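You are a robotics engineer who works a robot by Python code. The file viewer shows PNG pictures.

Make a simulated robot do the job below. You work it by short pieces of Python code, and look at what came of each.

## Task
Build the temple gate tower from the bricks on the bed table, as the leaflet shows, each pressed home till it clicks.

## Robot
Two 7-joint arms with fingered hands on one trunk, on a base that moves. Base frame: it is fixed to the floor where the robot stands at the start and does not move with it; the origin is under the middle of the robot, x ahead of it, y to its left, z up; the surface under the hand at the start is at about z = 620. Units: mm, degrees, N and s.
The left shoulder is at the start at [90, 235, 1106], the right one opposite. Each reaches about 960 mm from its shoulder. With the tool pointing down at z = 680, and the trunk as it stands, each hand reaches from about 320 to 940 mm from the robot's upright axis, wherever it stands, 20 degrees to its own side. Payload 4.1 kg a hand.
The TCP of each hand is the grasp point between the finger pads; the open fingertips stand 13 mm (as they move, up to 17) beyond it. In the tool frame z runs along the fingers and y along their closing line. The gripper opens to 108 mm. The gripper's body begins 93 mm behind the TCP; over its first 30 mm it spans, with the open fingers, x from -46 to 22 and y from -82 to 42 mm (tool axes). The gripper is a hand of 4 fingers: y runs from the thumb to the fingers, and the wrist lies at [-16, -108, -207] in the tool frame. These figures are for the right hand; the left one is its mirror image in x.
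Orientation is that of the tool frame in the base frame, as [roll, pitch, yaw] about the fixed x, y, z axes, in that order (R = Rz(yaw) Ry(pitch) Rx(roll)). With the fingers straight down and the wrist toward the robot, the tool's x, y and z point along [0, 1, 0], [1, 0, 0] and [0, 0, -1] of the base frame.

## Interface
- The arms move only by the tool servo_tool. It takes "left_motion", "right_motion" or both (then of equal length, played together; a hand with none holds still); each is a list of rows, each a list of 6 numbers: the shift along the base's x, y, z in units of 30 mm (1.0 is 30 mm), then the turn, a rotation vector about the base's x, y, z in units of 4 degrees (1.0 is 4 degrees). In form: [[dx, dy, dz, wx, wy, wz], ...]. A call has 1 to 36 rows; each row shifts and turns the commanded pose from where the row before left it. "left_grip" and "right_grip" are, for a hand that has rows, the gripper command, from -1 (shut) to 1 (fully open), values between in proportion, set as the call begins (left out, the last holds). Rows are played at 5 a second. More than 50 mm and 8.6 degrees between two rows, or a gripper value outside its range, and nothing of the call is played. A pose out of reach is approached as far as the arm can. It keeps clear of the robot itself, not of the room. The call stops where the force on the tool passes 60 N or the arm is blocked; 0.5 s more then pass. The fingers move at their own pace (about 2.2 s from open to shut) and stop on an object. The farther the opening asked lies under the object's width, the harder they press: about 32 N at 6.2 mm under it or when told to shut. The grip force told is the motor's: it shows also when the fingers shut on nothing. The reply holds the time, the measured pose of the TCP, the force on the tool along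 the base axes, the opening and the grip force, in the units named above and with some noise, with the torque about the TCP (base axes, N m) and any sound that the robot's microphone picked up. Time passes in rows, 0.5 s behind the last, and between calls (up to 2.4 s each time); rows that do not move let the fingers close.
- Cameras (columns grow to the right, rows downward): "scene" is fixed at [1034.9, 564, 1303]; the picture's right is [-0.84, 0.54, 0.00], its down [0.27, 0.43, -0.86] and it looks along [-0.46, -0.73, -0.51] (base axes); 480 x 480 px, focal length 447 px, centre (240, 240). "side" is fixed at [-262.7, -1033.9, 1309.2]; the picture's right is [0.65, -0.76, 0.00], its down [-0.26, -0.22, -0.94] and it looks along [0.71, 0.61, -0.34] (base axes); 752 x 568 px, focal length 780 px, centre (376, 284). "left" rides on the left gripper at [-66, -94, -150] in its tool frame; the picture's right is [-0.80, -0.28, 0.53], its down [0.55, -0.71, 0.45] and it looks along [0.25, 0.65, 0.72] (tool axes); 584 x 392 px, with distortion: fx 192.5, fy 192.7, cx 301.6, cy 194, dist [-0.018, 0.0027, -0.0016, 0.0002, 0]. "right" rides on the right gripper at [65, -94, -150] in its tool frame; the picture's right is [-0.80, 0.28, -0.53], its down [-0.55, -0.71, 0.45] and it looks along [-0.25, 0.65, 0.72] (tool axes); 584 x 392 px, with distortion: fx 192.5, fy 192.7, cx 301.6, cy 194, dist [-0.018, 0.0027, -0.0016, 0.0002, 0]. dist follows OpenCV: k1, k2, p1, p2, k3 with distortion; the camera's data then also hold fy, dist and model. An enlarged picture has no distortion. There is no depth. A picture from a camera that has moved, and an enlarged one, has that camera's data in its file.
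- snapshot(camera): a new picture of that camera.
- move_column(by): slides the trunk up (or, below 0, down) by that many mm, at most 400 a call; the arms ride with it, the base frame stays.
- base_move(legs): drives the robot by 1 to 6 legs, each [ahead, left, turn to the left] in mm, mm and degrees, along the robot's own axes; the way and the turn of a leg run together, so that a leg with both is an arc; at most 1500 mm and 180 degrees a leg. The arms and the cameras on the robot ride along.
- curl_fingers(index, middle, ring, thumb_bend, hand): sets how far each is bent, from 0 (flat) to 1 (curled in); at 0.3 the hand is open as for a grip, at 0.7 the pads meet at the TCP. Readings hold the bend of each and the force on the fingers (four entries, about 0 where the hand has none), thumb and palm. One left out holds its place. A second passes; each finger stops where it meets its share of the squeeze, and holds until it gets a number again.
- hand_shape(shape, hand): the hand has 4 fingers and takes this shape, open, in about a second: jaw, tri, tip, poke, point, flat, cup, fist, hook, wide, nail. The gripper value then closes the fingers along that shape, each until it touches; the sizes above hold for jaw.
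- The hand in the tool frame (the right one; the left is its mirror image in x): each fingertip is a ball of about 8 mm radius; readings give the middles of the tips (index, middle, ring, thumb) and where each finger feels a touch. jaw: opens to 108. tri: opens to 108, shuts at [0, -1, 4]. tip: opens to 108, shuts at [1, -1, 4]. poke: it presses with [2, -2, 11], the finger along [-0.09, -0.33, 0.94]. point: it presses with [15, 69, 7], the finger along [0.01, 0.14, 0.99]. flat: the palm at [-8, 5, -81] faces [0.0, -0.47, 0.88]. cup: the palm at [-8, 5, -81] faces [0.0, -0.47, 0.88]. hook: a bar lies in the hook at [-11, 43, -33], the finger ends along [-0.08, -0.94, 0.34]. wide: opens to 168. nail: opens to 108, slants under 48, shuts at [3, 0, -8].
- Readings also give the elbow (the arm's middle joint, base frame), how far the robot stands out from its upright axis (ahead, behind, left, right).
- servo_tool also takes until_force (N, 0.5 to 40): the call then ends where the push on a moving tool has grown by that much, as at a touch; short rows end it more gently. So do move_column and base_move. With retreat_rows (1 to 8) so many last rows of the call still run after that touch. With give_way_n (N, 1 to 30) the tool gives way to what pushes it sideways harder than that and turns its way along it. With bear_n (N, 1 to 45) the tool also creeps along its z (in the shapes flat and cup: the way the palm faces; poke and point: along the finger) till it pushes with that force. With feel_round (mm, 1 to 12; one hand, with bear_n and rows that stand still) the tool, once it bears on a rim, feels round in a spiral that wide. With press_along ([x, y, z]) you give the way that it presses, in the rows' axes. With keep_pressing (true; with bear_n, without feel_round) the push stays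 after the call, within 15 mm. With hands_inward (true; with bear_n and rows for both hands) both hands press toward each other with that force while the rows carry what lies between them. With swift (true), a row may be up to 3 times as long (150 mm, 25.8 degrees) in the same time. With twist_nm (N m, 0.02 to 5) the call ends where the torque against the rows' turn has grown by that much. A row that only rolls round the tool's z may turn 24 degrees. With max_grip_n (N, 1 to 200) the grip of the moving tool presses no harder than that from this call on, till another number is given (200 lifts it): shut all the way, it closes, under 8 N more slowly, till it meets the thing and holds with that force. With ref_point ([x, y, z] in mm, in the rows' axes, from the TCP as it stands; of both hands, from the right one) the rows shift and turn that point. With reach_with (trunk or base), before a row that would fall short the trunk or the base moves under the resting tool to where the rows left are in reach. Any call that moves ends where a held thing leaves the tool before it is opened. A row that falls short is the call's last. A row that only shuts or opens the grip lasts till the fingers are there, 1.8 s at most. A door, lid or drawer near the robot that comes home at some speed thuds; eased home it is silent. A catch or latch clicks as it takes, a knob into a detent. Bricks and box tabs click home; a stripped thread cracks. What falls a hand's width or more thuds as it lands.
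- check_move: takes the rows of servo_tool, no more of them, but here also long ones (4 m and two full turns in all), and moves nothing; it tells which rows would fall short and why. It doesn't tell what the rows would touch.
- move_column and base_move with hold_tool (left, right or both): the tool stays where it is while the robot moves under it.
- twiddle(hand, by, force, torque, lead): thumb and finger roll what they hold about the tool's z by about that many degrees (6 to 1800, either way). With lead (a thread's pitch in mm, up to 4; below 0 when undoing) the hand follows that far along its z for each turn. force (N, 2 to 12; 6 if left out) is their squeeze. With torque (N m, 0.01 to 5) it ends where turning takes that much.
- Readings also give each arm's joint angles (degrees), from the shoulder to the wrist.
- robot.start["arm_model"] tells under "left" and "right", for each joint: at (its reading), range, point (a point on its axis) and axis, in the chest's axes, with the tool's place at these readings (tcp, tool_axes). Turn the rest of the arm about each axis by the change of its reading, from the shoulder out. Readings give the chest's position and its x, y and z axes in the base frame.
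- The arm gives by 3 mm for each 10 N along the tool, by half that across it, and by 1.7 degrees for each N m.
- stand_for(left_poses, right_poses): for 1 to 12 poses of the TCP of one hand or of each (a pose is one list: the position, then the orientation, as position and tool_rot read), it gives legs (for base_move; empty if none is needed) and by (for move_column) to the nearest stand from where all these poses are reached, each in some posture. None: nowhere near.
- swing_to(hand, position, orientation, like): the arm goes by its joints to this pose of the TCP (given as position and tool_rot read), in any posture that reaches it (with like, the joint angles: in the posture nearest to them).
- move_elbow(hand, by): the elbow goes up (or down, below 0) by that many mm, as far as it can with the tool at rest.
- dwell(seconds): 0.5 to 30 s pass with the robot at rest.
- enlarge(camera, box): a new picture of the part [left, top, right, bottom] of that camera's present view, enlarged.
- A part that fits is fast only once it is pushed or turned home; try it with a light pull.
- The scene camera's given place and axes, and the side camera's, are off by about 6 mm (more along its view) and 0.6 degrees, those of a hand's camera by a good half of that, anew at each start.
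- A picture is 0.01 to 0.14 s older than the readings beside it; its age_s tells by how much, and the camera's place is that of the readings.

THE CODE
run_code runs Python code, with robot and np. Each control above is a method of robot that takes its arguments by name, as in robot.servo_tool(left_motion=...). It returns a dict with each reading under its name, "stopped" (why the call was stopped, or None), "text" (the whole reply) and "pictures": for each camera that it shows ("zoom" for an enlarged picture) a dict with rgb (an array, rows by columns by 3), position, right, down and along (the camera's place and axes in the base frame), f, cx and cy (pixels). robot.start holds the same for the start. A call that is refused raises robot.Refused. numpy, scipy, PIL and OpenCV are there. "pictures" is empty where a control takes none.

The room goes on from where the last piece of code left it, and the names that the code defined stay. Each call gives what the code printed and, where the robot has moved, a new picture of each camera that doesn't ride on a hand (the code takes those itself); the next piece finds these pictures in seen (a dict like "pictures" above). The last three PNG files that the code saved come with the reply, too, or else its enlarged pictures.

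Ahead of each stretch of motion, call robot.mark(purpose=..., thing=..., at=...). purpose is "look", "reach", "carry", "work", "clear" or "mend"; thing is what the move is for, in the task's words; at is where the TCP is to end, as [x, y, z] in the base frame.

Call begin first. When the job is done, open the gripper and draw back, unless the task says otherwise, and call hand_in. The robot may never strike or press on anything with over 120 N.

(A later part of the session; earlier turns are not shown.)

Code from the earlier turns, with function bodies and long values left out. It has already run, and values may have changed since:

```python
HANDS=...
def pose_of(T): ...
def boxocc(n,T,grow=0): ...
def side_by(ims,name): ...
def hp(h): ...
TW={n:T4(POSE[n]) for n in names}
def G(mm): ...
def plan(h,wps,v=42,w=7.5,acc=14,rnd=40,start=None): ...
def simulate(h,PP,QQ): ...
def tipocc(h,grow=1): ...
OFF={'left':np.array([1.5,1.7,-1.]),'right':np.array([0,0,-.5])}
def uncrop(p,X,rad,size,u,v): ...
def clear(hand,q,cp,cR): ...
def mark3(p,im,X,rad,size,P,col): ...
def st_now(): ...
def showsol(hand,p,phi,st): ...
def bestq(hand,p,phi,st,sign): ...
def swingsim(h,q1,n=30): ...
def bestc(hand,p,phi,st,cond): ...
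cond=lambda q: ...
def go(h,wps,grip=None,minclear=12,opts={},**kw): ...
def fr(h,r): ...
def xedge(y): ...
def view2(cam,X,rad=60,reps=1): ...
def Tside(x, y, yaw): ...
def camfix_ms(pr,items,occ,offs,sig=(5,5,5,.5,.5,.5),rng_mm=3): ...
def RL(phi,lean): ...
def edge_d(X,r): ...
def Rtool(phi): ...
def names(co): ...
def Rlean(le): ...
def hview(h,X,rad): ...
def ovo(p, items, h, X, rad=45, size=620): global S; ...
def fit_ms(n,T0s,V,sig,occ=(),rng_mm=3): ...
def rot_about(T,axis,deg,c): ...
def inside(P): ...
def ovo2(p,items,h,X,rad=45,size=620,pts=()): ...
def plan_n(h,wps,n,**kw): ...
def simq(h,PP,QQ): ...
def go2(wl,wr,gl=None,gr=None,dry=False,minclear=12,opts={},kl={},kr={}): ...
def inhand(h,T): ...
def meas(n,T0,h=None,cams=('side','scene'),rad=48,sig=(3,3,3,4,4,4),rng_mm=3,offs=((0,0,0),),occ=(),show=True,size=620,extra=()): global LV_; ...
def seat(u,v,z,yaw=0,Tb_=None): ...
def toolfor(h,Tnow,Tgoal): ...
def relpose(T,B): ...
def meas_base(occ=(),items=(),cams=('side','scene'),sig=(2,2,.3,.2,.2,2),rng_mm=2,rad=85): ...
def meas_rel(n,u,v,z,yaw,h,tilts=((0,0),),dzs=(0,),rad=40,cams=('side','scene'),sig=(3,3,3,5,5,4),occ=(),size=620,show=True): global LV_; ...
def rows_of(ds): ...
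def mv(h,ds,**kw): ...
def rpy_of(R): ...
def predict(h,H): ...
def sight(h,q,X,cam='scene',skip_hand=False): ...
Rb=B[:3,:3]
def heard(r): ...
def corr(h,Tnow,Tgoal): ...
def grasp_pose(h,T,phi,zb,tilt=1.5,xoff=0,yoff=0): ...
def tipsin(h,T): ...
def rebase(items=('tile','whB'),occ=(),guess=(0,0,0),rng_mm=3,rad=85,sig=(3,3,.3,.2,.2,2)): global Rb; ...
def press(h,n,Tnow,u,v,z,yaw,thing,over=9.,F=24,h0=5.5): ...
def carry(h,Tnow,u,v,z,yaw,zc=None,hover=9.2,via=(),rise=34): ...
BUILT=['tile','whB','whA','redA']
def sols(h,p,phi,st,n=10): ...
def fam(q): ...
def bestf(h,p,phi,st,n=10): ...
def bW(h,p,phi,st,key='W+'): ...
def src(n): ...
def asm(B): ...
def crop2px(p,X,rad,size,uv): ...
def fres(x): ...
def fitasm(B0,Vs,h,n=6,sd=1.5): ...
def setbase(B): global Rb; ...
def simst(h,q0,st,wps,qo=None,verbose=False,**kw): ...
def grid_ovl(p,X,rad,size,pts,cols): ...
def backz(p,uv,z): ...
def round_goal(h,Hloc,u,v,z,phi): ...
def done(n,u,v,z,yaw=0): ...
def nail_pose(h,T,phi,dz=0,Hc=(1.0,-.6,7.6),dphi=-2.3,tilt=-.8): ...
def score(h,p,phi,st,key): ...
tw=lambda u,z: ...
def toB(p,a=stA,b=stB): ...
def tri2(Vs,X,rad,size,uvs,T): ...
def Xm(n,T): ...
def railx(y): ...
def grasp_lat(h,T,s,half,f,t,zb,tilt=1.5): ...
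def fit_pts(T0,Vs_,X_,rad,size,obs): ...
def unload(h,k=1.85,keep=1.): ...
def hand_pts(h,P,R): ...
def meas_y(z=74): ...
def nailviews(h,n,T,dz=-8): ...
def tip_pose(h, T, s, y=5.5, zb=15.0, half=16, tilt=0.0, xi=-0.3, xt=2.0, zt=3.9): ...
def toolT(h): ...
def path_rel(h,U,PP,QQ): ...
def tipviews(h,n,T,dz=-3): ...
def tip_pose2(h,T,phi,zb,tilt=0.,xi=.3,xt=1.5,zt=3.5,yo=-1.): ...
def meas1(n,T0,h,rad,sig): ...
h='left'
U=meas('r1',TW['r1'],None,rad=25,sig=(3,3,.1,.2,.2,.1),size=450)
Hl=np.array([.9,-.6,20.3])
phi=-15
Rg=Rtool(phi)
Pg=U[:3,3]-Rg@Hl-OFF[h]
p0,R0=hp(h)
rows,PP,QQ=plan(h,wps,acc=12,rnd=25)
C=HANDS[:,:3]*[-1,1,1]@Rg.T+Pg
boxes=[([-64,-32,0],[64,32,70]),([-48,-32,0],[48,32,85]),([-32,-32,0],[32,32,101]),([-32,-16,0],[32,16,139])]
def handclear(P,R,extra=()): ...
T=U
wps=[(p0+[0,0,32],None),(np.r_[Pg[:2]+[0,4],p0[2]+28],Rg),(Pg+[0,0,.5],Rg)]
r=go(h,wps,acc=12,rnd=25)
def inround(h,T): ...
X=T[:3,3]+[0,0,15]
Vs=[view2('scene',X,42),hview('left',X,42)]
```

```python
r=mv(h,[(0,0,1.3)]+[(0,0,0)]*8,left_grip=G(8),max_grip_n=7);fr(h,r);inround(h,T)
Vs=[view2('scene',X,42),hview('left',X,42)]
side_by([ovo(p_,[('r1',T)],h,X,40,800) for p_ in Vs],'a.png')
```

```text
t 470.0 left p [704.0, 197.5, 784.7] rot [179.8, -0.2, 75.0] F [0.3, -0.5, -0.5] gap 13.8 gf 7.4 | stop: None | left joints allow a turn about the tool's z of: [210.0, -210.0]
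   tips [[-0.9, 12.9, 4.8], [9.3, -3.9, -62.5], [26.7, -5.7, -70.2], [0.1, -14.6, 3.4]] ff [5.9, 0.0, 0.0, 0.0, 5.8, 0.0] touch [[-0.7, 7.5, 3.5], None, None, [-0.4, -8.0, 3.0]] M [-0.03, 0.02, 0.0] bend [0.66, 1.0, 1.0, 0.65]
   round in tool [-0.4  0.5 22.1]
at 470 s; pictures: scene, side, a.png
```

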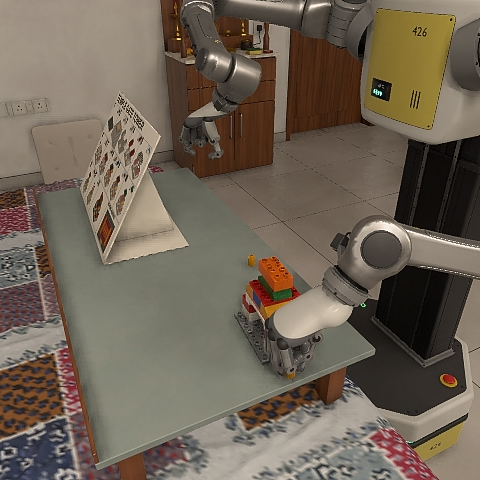

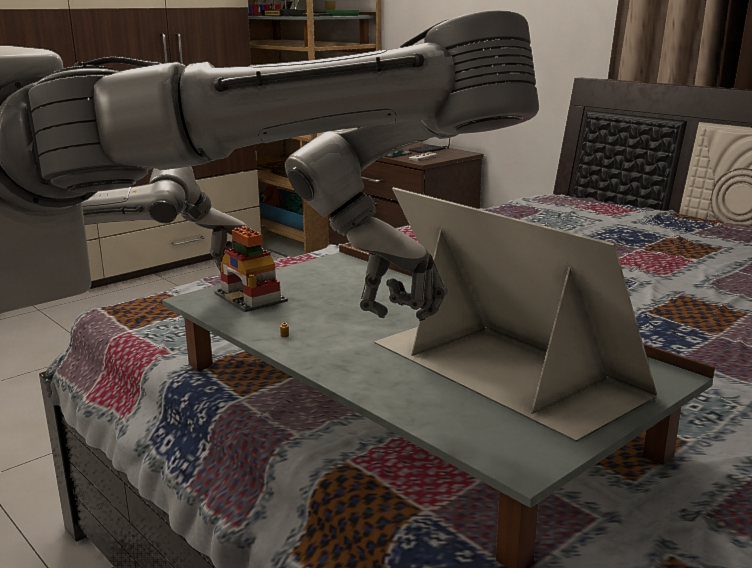

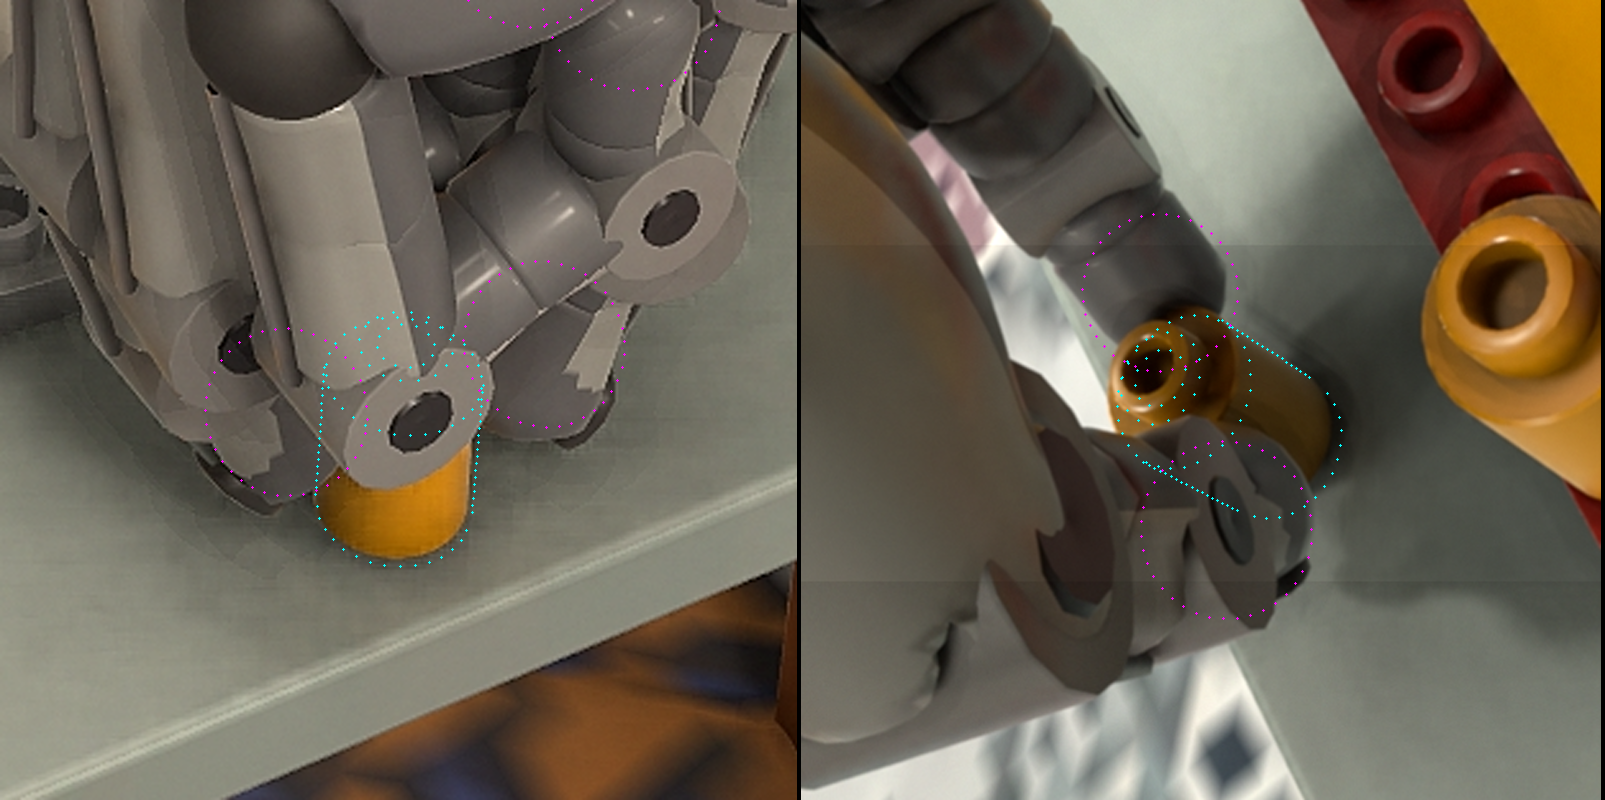

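```python
Hl=np.array([-.3,-.4,20.5])
p0,R0=hp(h)
for phi in(16,8,-12):
    Pg,Rg=round_goal(h,Hl,24,8,134.4+10,phi)
    wps=[(np.r_[p0[:2]+[0,2],Pg[2]-25],None),(np.r_[p0[:2]*.6+Pg[:2]*.4,Pg[2]+16],Rtool((phi-15)/2)),(Pg+[0,0,14],Rg),(Pg,Rg)]
    rows,PP,QQ=plan(h,wps,v=34,acc=10,rnd=25);print(phi,len(rows),simulate(h,PP,QQ),robot.check_move(left_motion=rows.tolist())['text'][:60].replace('\n',' '),min(handclear(p,R).min() for p,R in zip(PP,QQ)))
print(((PP+OFF[h]-TW['base'][:3,3])@Rb).round().tolist())
```

```text
16 12 {'clear': 32, 'margin': 4, 'ok': True, 'other': 286, 'q': array([  33.,   49.,  -35.,  133.,   27., -110.,   78.])} every row is in reach left fingertips at the last pose, as n 29.0
8 10 {'clear': 32, 'margin': 10, 'ok': True, 'other': 295, 'q': array([  32.,   51.,  -33.,  133.,   30., -104.,   71.])} every row is in reach left fingertips at the last pose, as n 29.0
-12 10 {'clear': 32, 'margin': 10, 'ok': True, 'other': 326, 'q': array([ 29.,  56., -29., 133.,  39., -89.,  54.])} every row is in reach left fingertips at the last pose, as n 29.0
[[100.0, -15.0, 22.0], [100.0, -15.0, 30.0], [100.0, -15.0, 47.0], [100.0, -15.0, 75.0], [101.0, -15.0, 108.0], [97.0, -13.0, 139.0], [81.0, -9.0, 166.0], [55.0, -2.0, 180.0], [31.0, 5.0, 179.0], [24.0, 8.0, 171.0], [24.0, 8.0, 165.0]]
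at 470 s; pictures: scene, side
```

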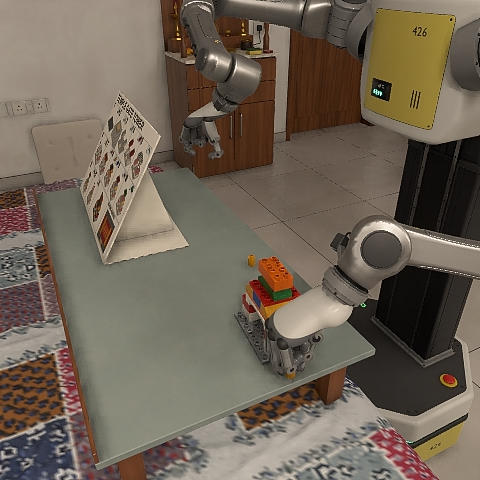

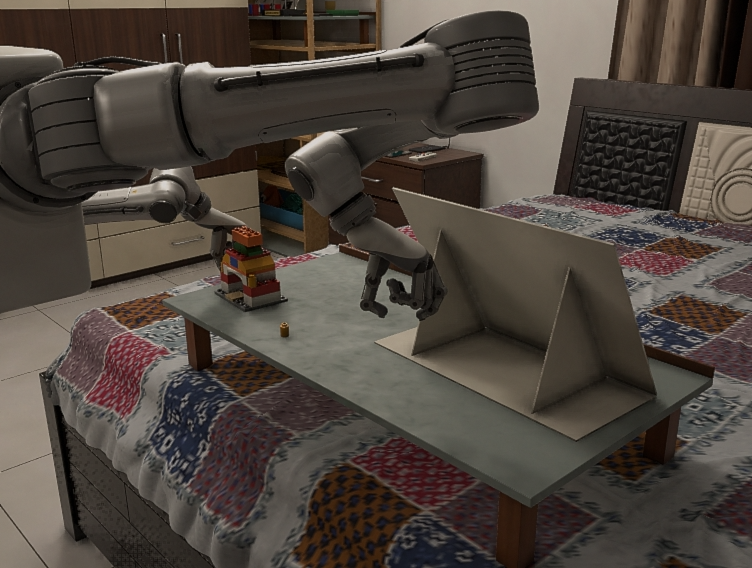

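```python
phi=8
Pg,Rg=round_goal(h,Hl,24,8,134.4+10,phi)
wps=[(np.r_[p0[:2]+[0,2],Pg[2]-25],None),(np.r_[p0[:2]*.6+Pg[:2]*.4,Pg[2]+16],Rtool((phi-15)/2)),(Pg+[0,0,14],Rg),(Pg,Rg)]
robot.mark(purpose='carry',thing='round yellow brick',at=[float(a) for a in Pg])
r=go(h,wps,v=34,acc=10,rnd=25);fr(h,r)
Vs=rebase(items=tuple(BUILT),occ=tipocc(h));setbase(TW['base'])
U=meas_rel('r1',24,8,144.4,0,h,tilts=((0,0),),dzs=(0,-2.5,2),rad=30,cams=('side','scene','left'),sig=(3,3,3,4,4,.1));inround(h,U)
```

```text
t 472.5 left p [666.7, 128.3, 928.3] rot [-179.9, 0.0, 98.1] F [-0.5, -1.0, 0.0] gap 14.7 gf 7.5 | stop: None | left joints allow a turn about the tool's z of: [260.0, -80.0]
   err [-0.41  0.43 -0.75] q [31.4, 51.6, -33.4, 134.0, 30.0, -103.6, 72.0] clear 154 sim 32
   tips [[-0.9, 12.9, 4.8], [9.3, -3.9, -62.5], [27.5, -4.3, -70.8], [0.4, -13.8, 2.9]] ff [6.0, 0.0, 0.0, 0.0, 6.1, 0.0] touch [[-1.1, 7.6, 4.0], None, None, [0.4, -8.7, 2.7]] M [0.04, 0.0, 0.03] bend [0.66, 1.0, 1.0, 0.65]
   base [670.36 104.54 762.06  77.99] d [-0.01 -0.01  0.01  0.03  0.08  0.  ] inl 0.64 n 5016
   r1 off seat (u,v,z,rx,ry,rz) [-0.57 -2.37 -0.27 -0.79 -0.14  0.  ] inl 0.69 n 120
   round in tool [-1.2  1.3 21.5]
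at 472 s; pictures: scene, side, a.png
```

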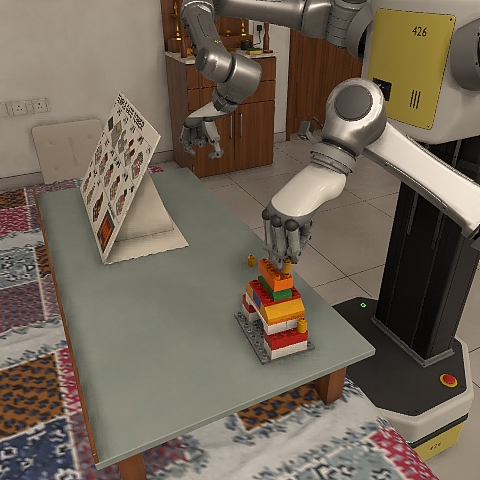

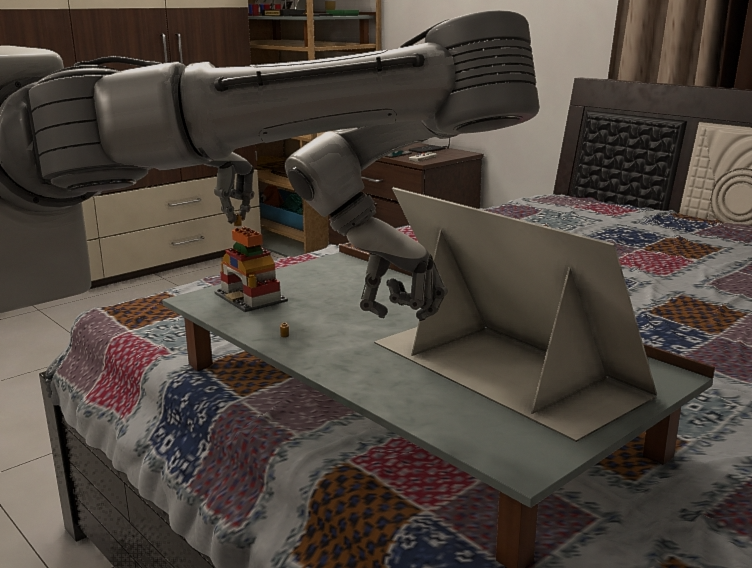

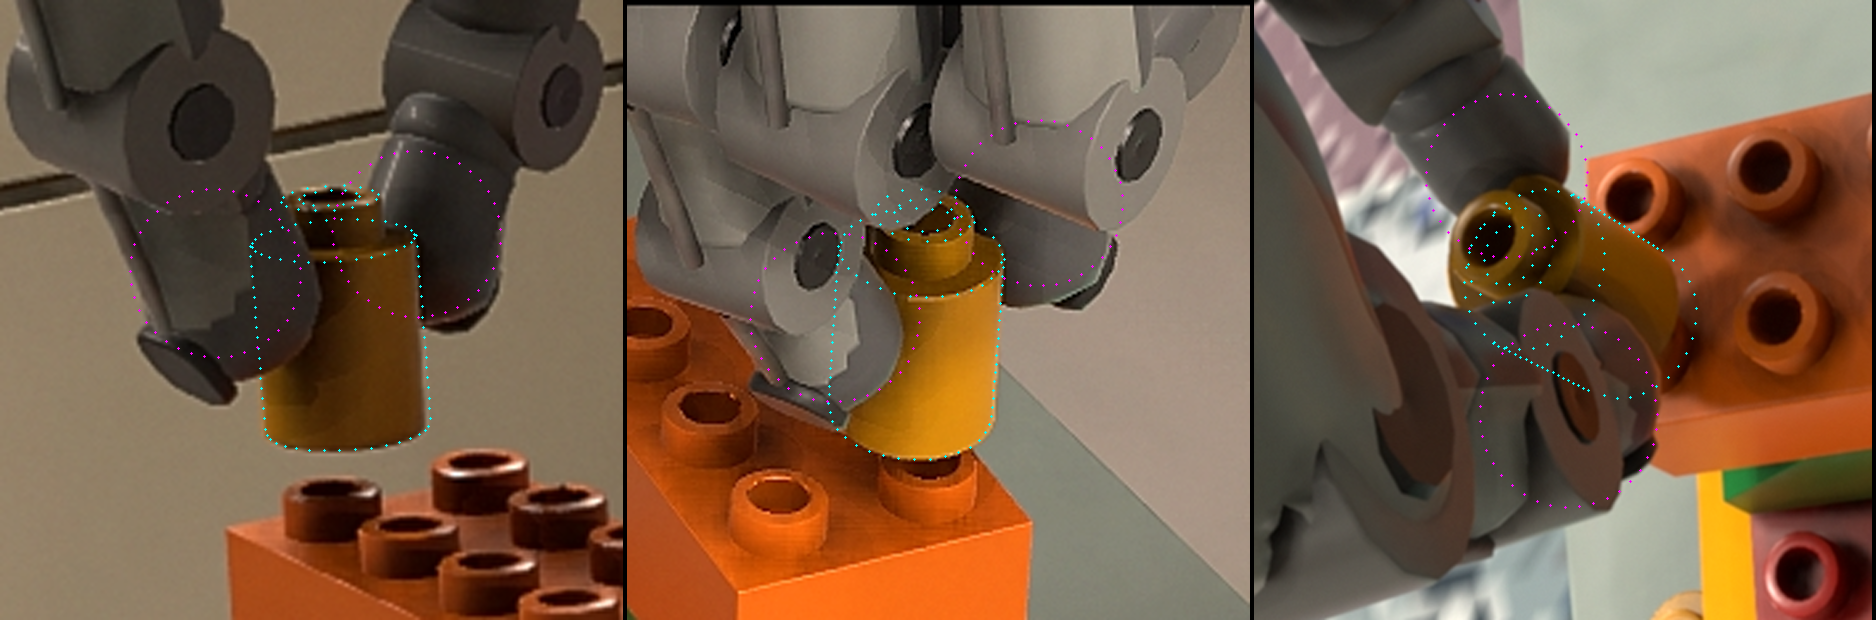

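```python
d=seat(24,8,134.4+6.5)[:3,3]-U[:3,3];print(d)
robot.mark(purpose='carry',thing='round yellow brick',at=[float(a) for a in hp(h)[0]+d])
r=mv(h,[tuple(d)]);fr(h,r)
U=meas_rel('r1',24,8,140.9,0,h,tilts=((0,0),),dzs=(0,-1.5),rad=30,cams=('side','scene','left'),sig=(3,3,3,4,4,.1));inround(h,U)
```

```text
[-2.2   1.05 -3.23]
t 473.2 left p [665.1, 129.8, 924.6] rot [-179.9, 0.0, 98.1] F [1.4, -0.1, -0.6] gap 14.3 gf 7.0 | stop: None | left joints allow a turn about the tool's z of: [260.0, -80.0]
   tips [[-0.9, 12.9, 4.8], [9.3, -3.9, -62.5], [27.5, -4.3, -70.8], [0.4, -13.8, 2.9]] ff [6.0, 0.0, 0.0, 0.1, 6.0, 0.0] touch [[-0.5, 7.5, 4.1], None, None, [-0.3, -7.2, 3.6]] M [0.02, -0.02, 0.06] bend [0.66, 1.0, 1.0, 0.65]
   r1 off seat (u,v,z,rx,ry,rz) [ 1.04 -0.39  0.26 -0.52 -0.3   0.  ] inl 0.61 n 123
   round in tool [-0.7  1.4 20.8]
at 473 s; pictures: scene, side, a.png
```

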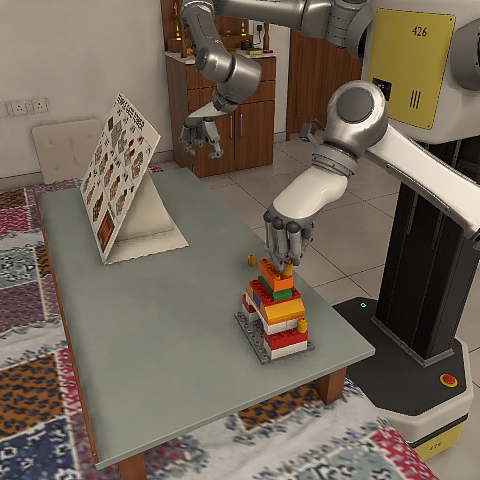

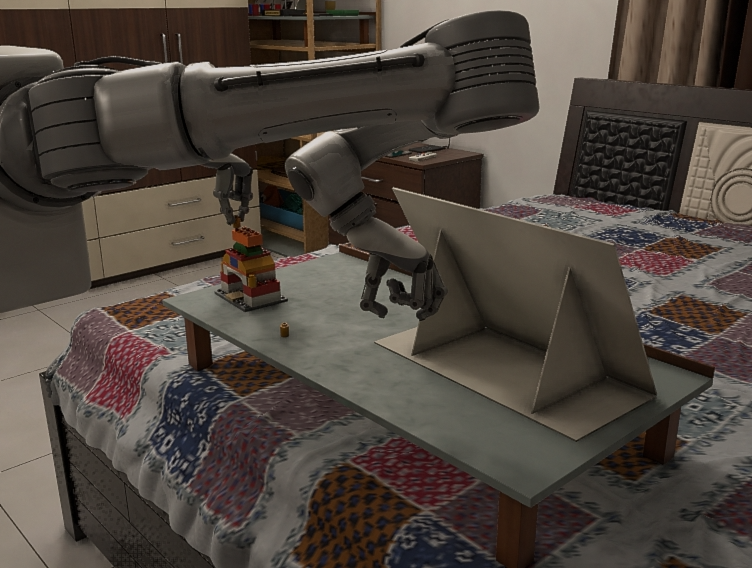

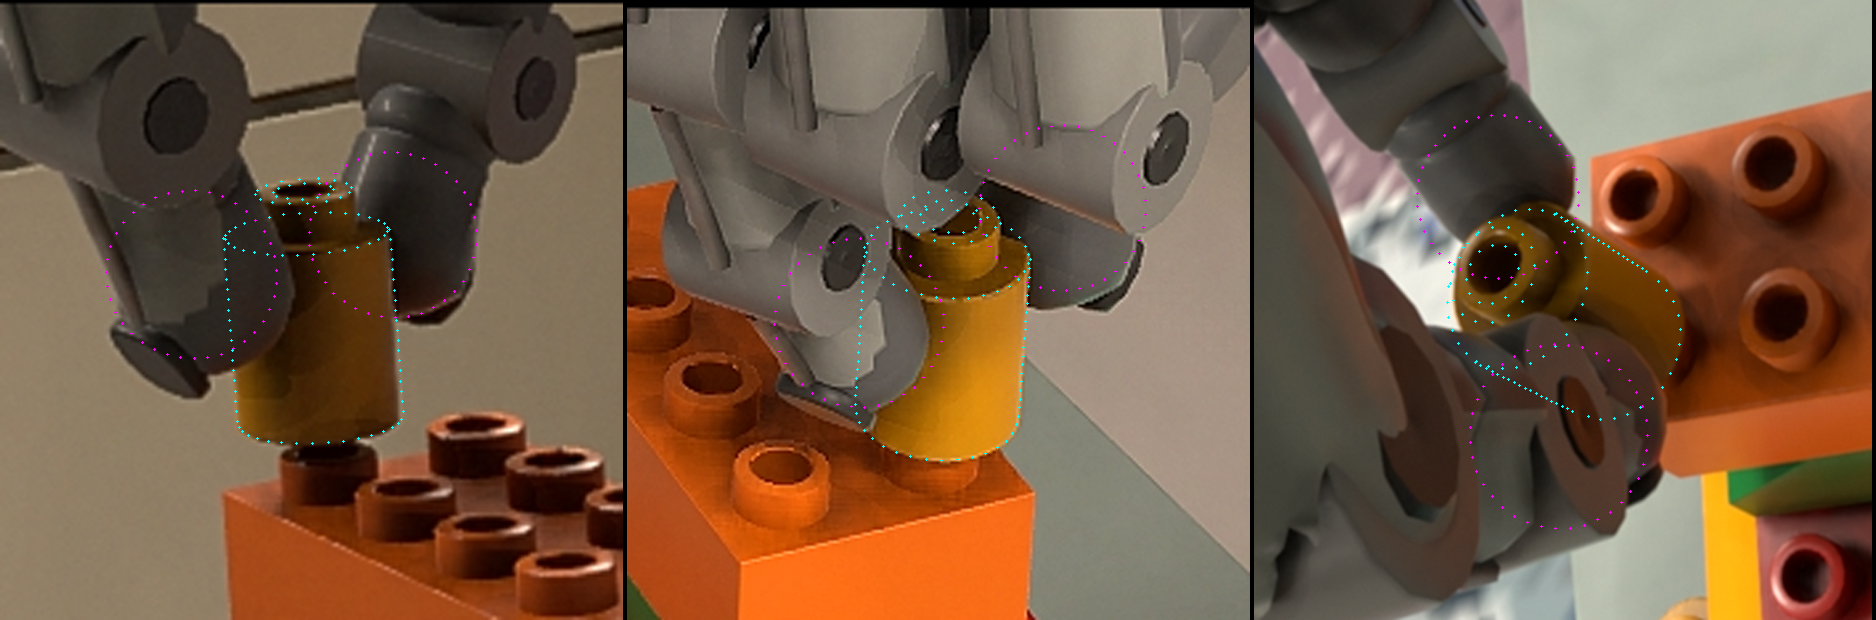

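```python
d=Rb@np.array([-.8,.3,0])
robot.mark(purpose='work',thing='round yellow brick',at=[float(a) for a in hp(h)[0]+d+[0,0,-6.8]])
r=mv(h,[(d[0],d[1],-1),(0,0,-2),(0,0,-3),(0,0,-3),(0,0,-2.3)],until_force=10);fr(h,r);print(heard(r))
U=meas_rel('r1',24,8,134.4,0,h,tilts=((0,0),),dzs=(0,2,3.5),rad=30,cams=('side','scene','left'),sig=(3,3,3,4,4,.1),occ=[boxocc('orBr',TW['orBr'],-.15)]);inround(h,U)
```

```text
t 474.7 left p [665.1, 128.7, 915.7] rot [179.8, 0.2, 98.0] F [-1.2, -0.3, 4.1] gap 13.5 gf 7.1 | stop: None | left joints allow a turn about the tool's z of: [260.0, -80.0]
   tips [[-1.4, 11.0, 3.2], [9.1, -2.5, -63.7], [27.5, -4.3, -70.8], [0.1, -13.5, 2.2]] ff [6.7, 0.0, 0.0, 0.1, 5.2, 0.0] touch [[-3.3, 11.6, 8.7], None, None, [-1.0, -7.5, 3.4]] M [-0.03, -0.06, 0.06] bend [0.67, 1.0, 1.0, 0.65]
[]
   r1 off seat (u,v,z,rx,ry,rz) [ 0.27 -0.86  3.52  3.    1.19  0.03] inl 0.61 n 87
   round in tool [-0.4  1.6 15.1]
at 475 s; pictures: scene, side, a.png
```

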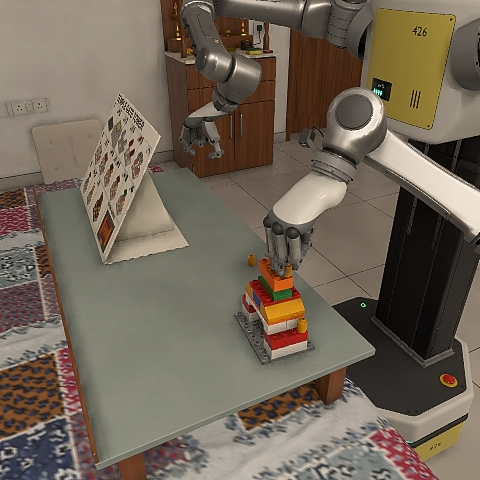

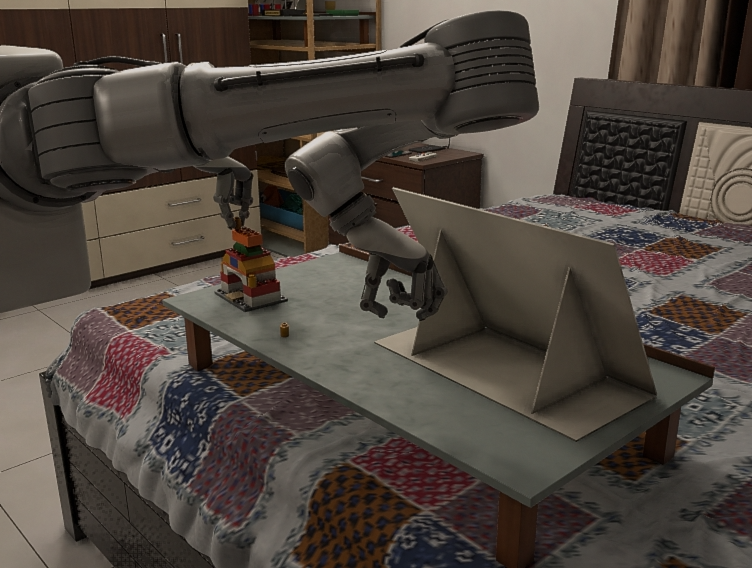

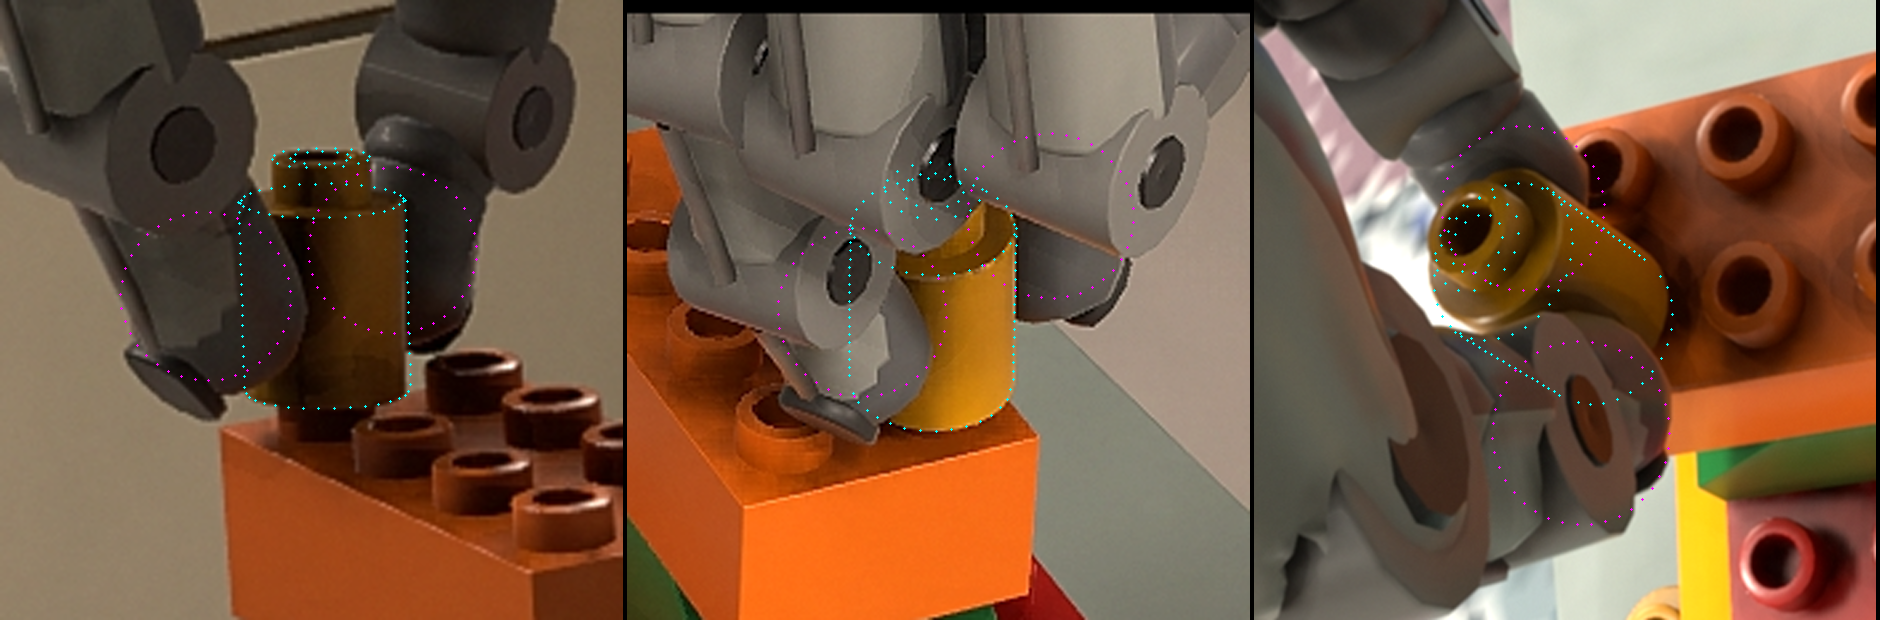

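```python
robot.mark(purpose='mend',thing='round yellow brick',at=[float(a) for a in hp(h)[0]+[0,0,6.5]])
r=mv(h,[(0,0,1.5),(0,0,0),(0,0,0),(0,0,3),(0,0,3.3)],left_grip=G(22));fr(h,r)
U=meas_rel('r1',24,8,137.9,0,h,tilts=((0,0),),dzs=(0,),rad=30,cams=('side','scene','left'),sig=(3,3,3,4,4,.1),occ=[boxocc('orBr',TW['orBr'],-.15)]);inround(h,U)
```

```text
t 476.2 left p [664.3, 129.8, 920.6] rot [180.0, 0.0, 97.9] F [0.0, -0.4, -0.1] gap 21.5 gf 0.0 | stop: None | left joints allow a turn about the tool's z of: [260.0, -80.0]
   tips [[-0.3, 18.0, 4.1], [9.0, -5.0, -56.2], [27.4, -6.1, -64.1], [1.2, -17.8, 2.6]] ff [0.0, 0.1, 0.0, 0.0, 0.0, 0.0] touch None M [-0.02, -0.02, 0.01] bend [0.61, 0.96, 0.98, 0.62]
   r1 off seat (u,v,z,rx,ry,rz) [-0.02 -0.8  -0.05 -0.53 -0.36  0.  ] inl 0.62 n 147
   round in tool [-1.9  2.2 20.1]
at 476 s; pictures: scene, side, a.png
```

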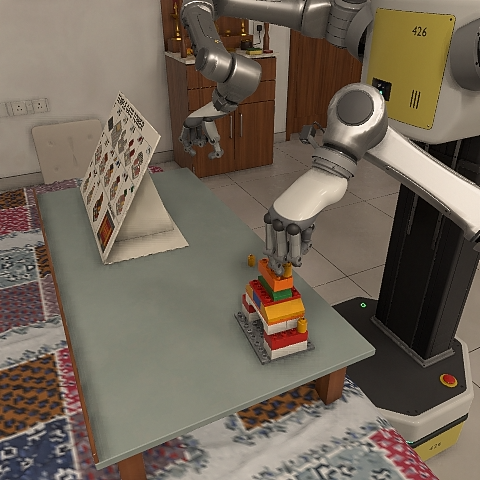

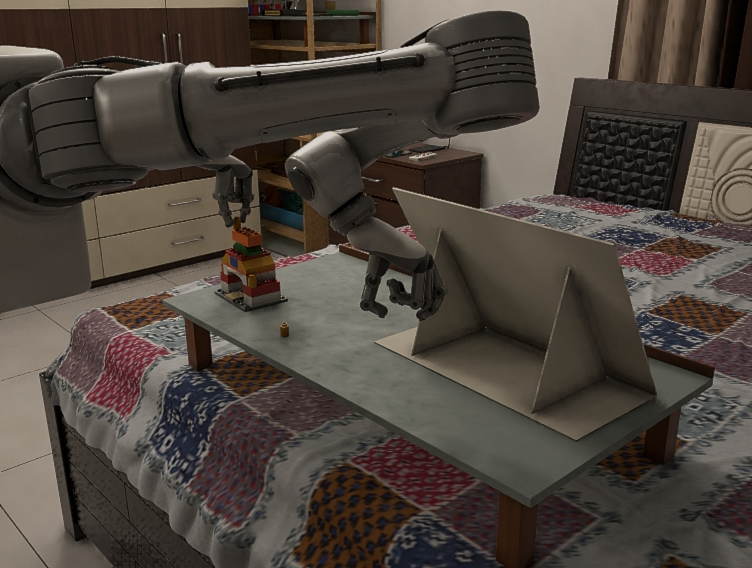

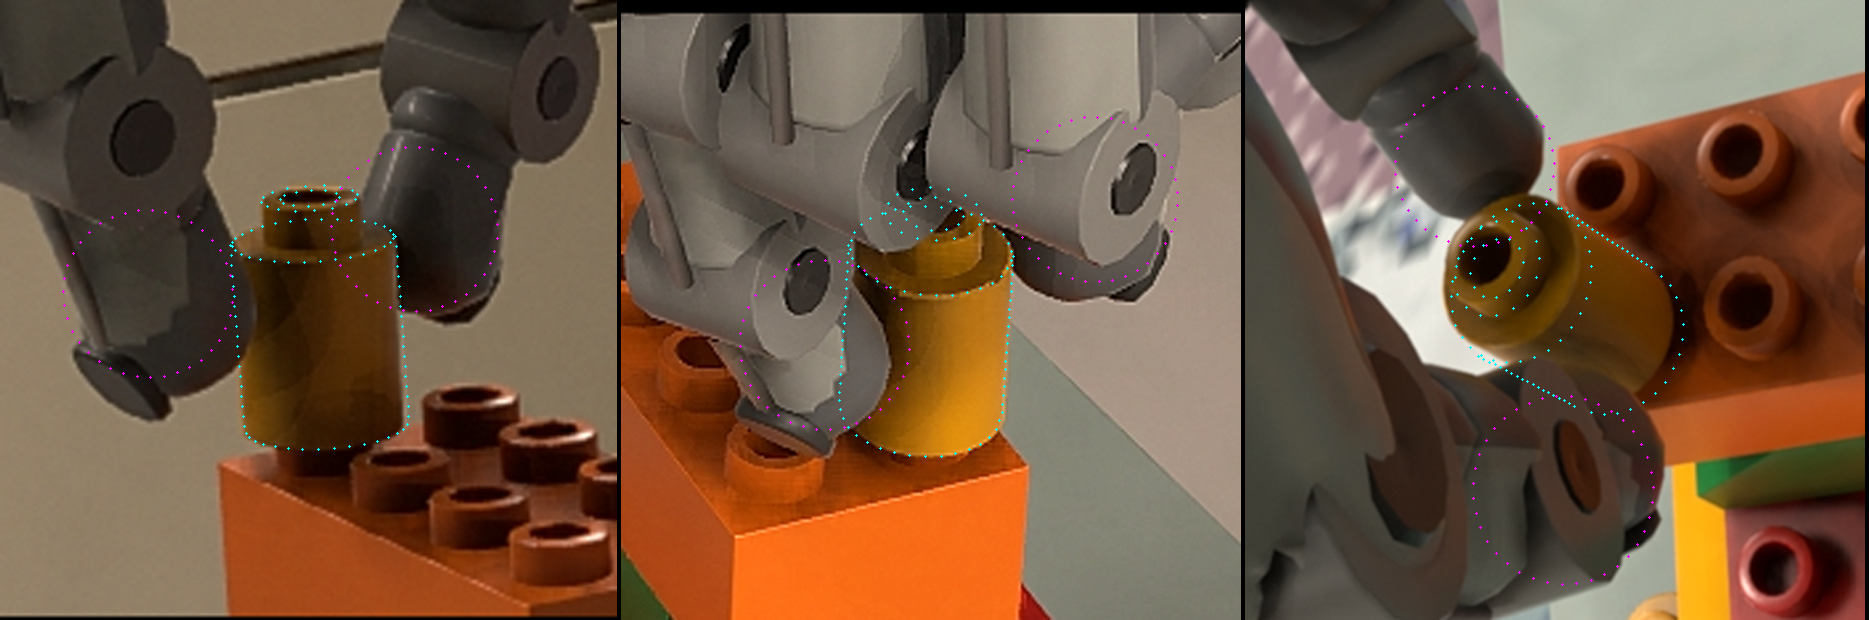

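```python
Vs=rebase(items=tuple(BUILT),occ=tipocc(h));setbase(TW['base']);print(relpose(U,TW['base']))
p,R=hp(h);d=R@np.array([-.8,.6,-.6])
r=mv(h,[tuple(d)]+[(0,0,0)]*4,left_grip=G(6),max_grip_n=14);fr(h,r)
U=meas_rel('r1',24,8,137.9,0,h,tilts=((0,0),),dzs=(0,),rad=30,cams=('side','scene','left'),sig=(3,3,3,4,4,.1),occ=[boxocc('orBr',TW['orBr'],-.15)]);inround(h,U)
```

```text
base [670.37 104.54 762.06  77.99] d [ 0.01  0.    0.01  0.04  0.08 -0.  ] inl 0.64 n 5036
[ 23.98   7.22 137.85  -0.53  -0.36   0.01]
t 477.7 left p [665.2, 128.9, 922.5] rot [180.0, 0.0, 97.9] F [-0.3, -0.5, 0.4] gap 13.4 gf 13.6 | stop: None | left joints allow a turn about the tool's z of: [260.0, -80.0]
   tips [[-1.5, 11.7, 4.0], [9.7, -4.6, -58.0], [27.0, -7.1, -66.8], [0.6, -13.6, 2.2]] ff [12.5, 0.0, 0.1, 0.0, 12.5, 0.1] touch [[-1.3, 6.7, 3.5], None, None, [-0.7, -8.8, 3.3]] M [0.01, -0.04, 0.0] bend [0.67, 0.97, 1.0, 0.65]
   r1 off seat (u,v,z,rx,ry,rz) [-0.76 -0.29  1.14 -1.78 -1.22  0.02] inl 0.59 n 108
   round in tool [-1.4  0.7 20.8]
at 478 s; pictures: scene, side, a.png
```

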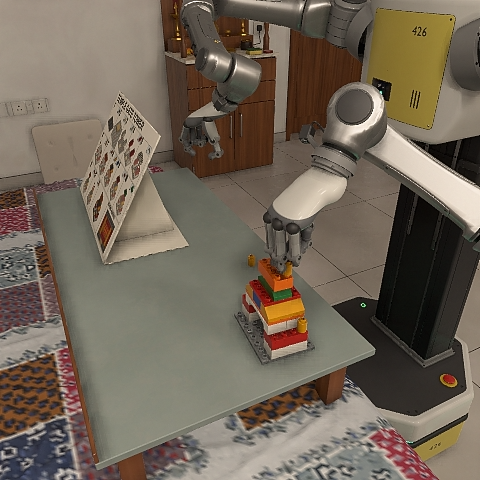

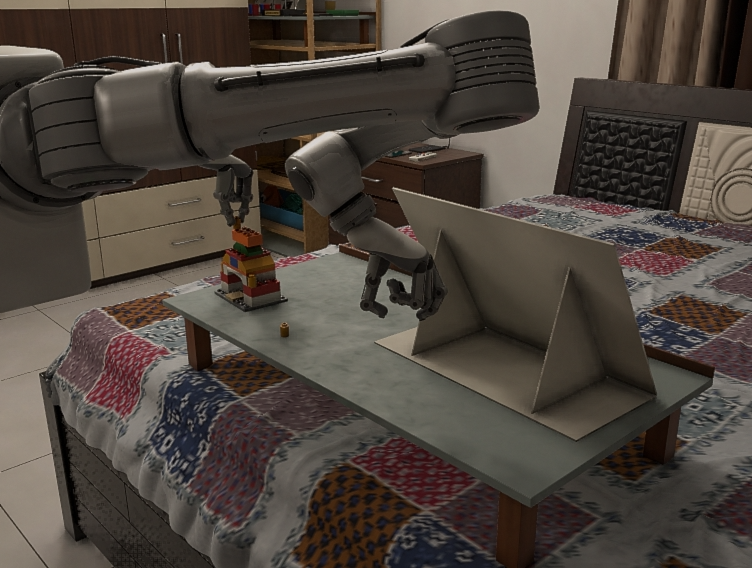

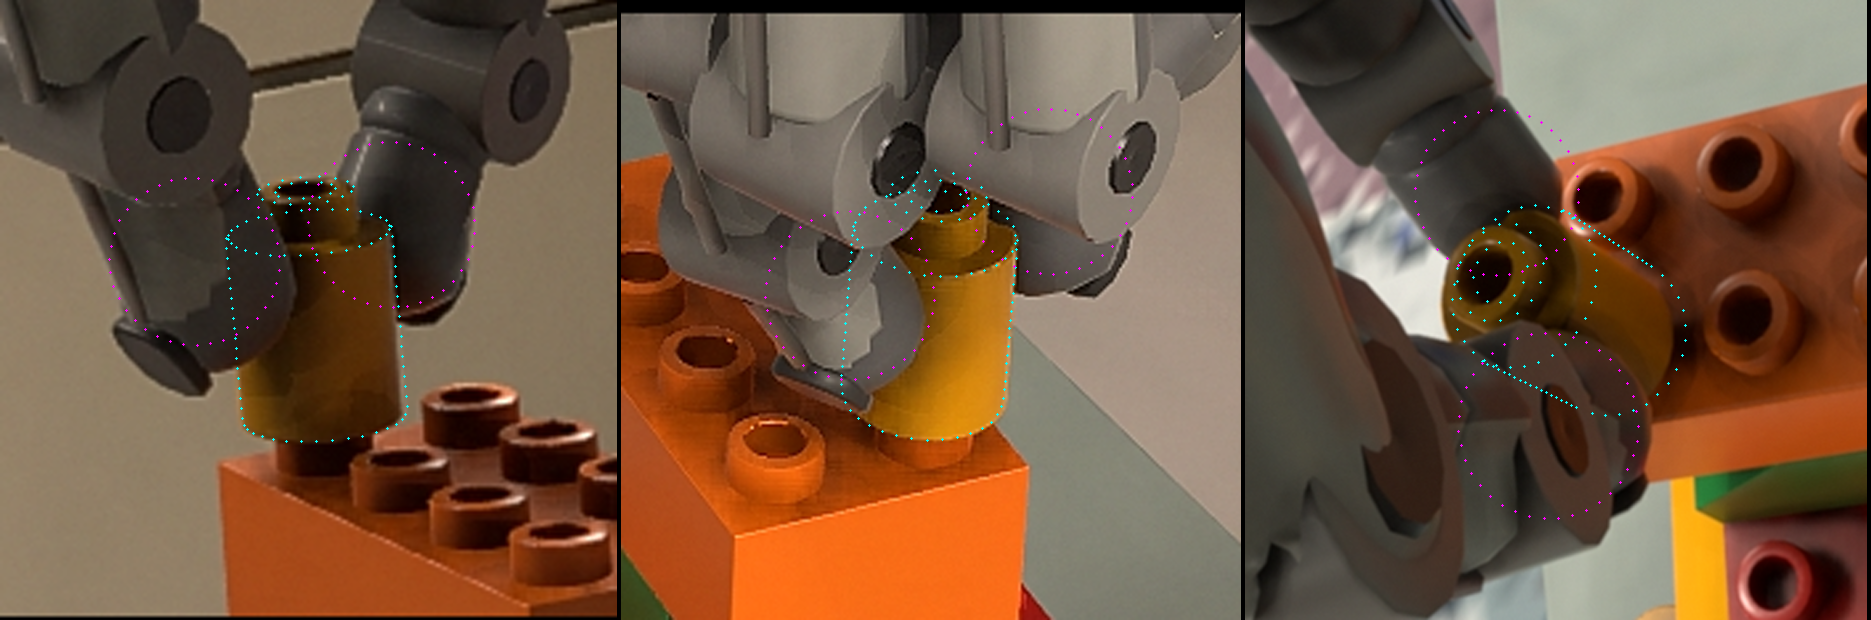

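```python
d=Rb@np.array([.6,.1,0])
robot.mark(purpose='work',thing='round yellow brick',at=[float(a) for a in hp(h)[0]+d+[0,0,-4.6]])
r=mv(h,[(d[0],d[1],-1),(0,0,-3),(0,0,-3),(0,0,-2.6)],until_force=11);fr(h,r);print(heard(r))
U=meas_rel('r1',24,8,134.4,0,h,tilts=((0,0),),dzs=(0,2,3.5),rad=30,cams=('side','scene','left'),sig=(3,3,3,4,4,.1),occ=[boxocc('orBr',TW['orBr'],-.15)]);inround(h,U)
```

```text
t 479.0 left p [666.4, 129.9, 916.8] rot [179.8, 0.2, 98.0] F [0.2, 2.9, 9.9] gap 13.5 gf 14.2 | stop: None | left joints allow a turn about the tool's z of: [260.0, -80.0] heard: click
   tips [[-1.5, 11.7, 4.0], [8.7, -2.6, -63.5], [27.0, -5.2, -70.9], [0.6, -13.6, 2.2]] ff [14.1, 0.0, 0.0, 0.0, 14.5, 0.0] touch [[-1.3, 7.2, 3.8], None, None, [-0.4, -8.1, 2.5]] M [-0.03, 0.01, -0.02] bend [0.67, 1.0, 1.0, 0.65]
['heard: click']
   r1 off seat (u,v,z,rx,ry,rz) [-0.19 -0.52  0.21 -1.46  0.19 -0.  ] inl 0.61 n 105
   round in tool [-1.7 -0.3 19.5]
at 479 s; pictures: scene, side, a.png
```

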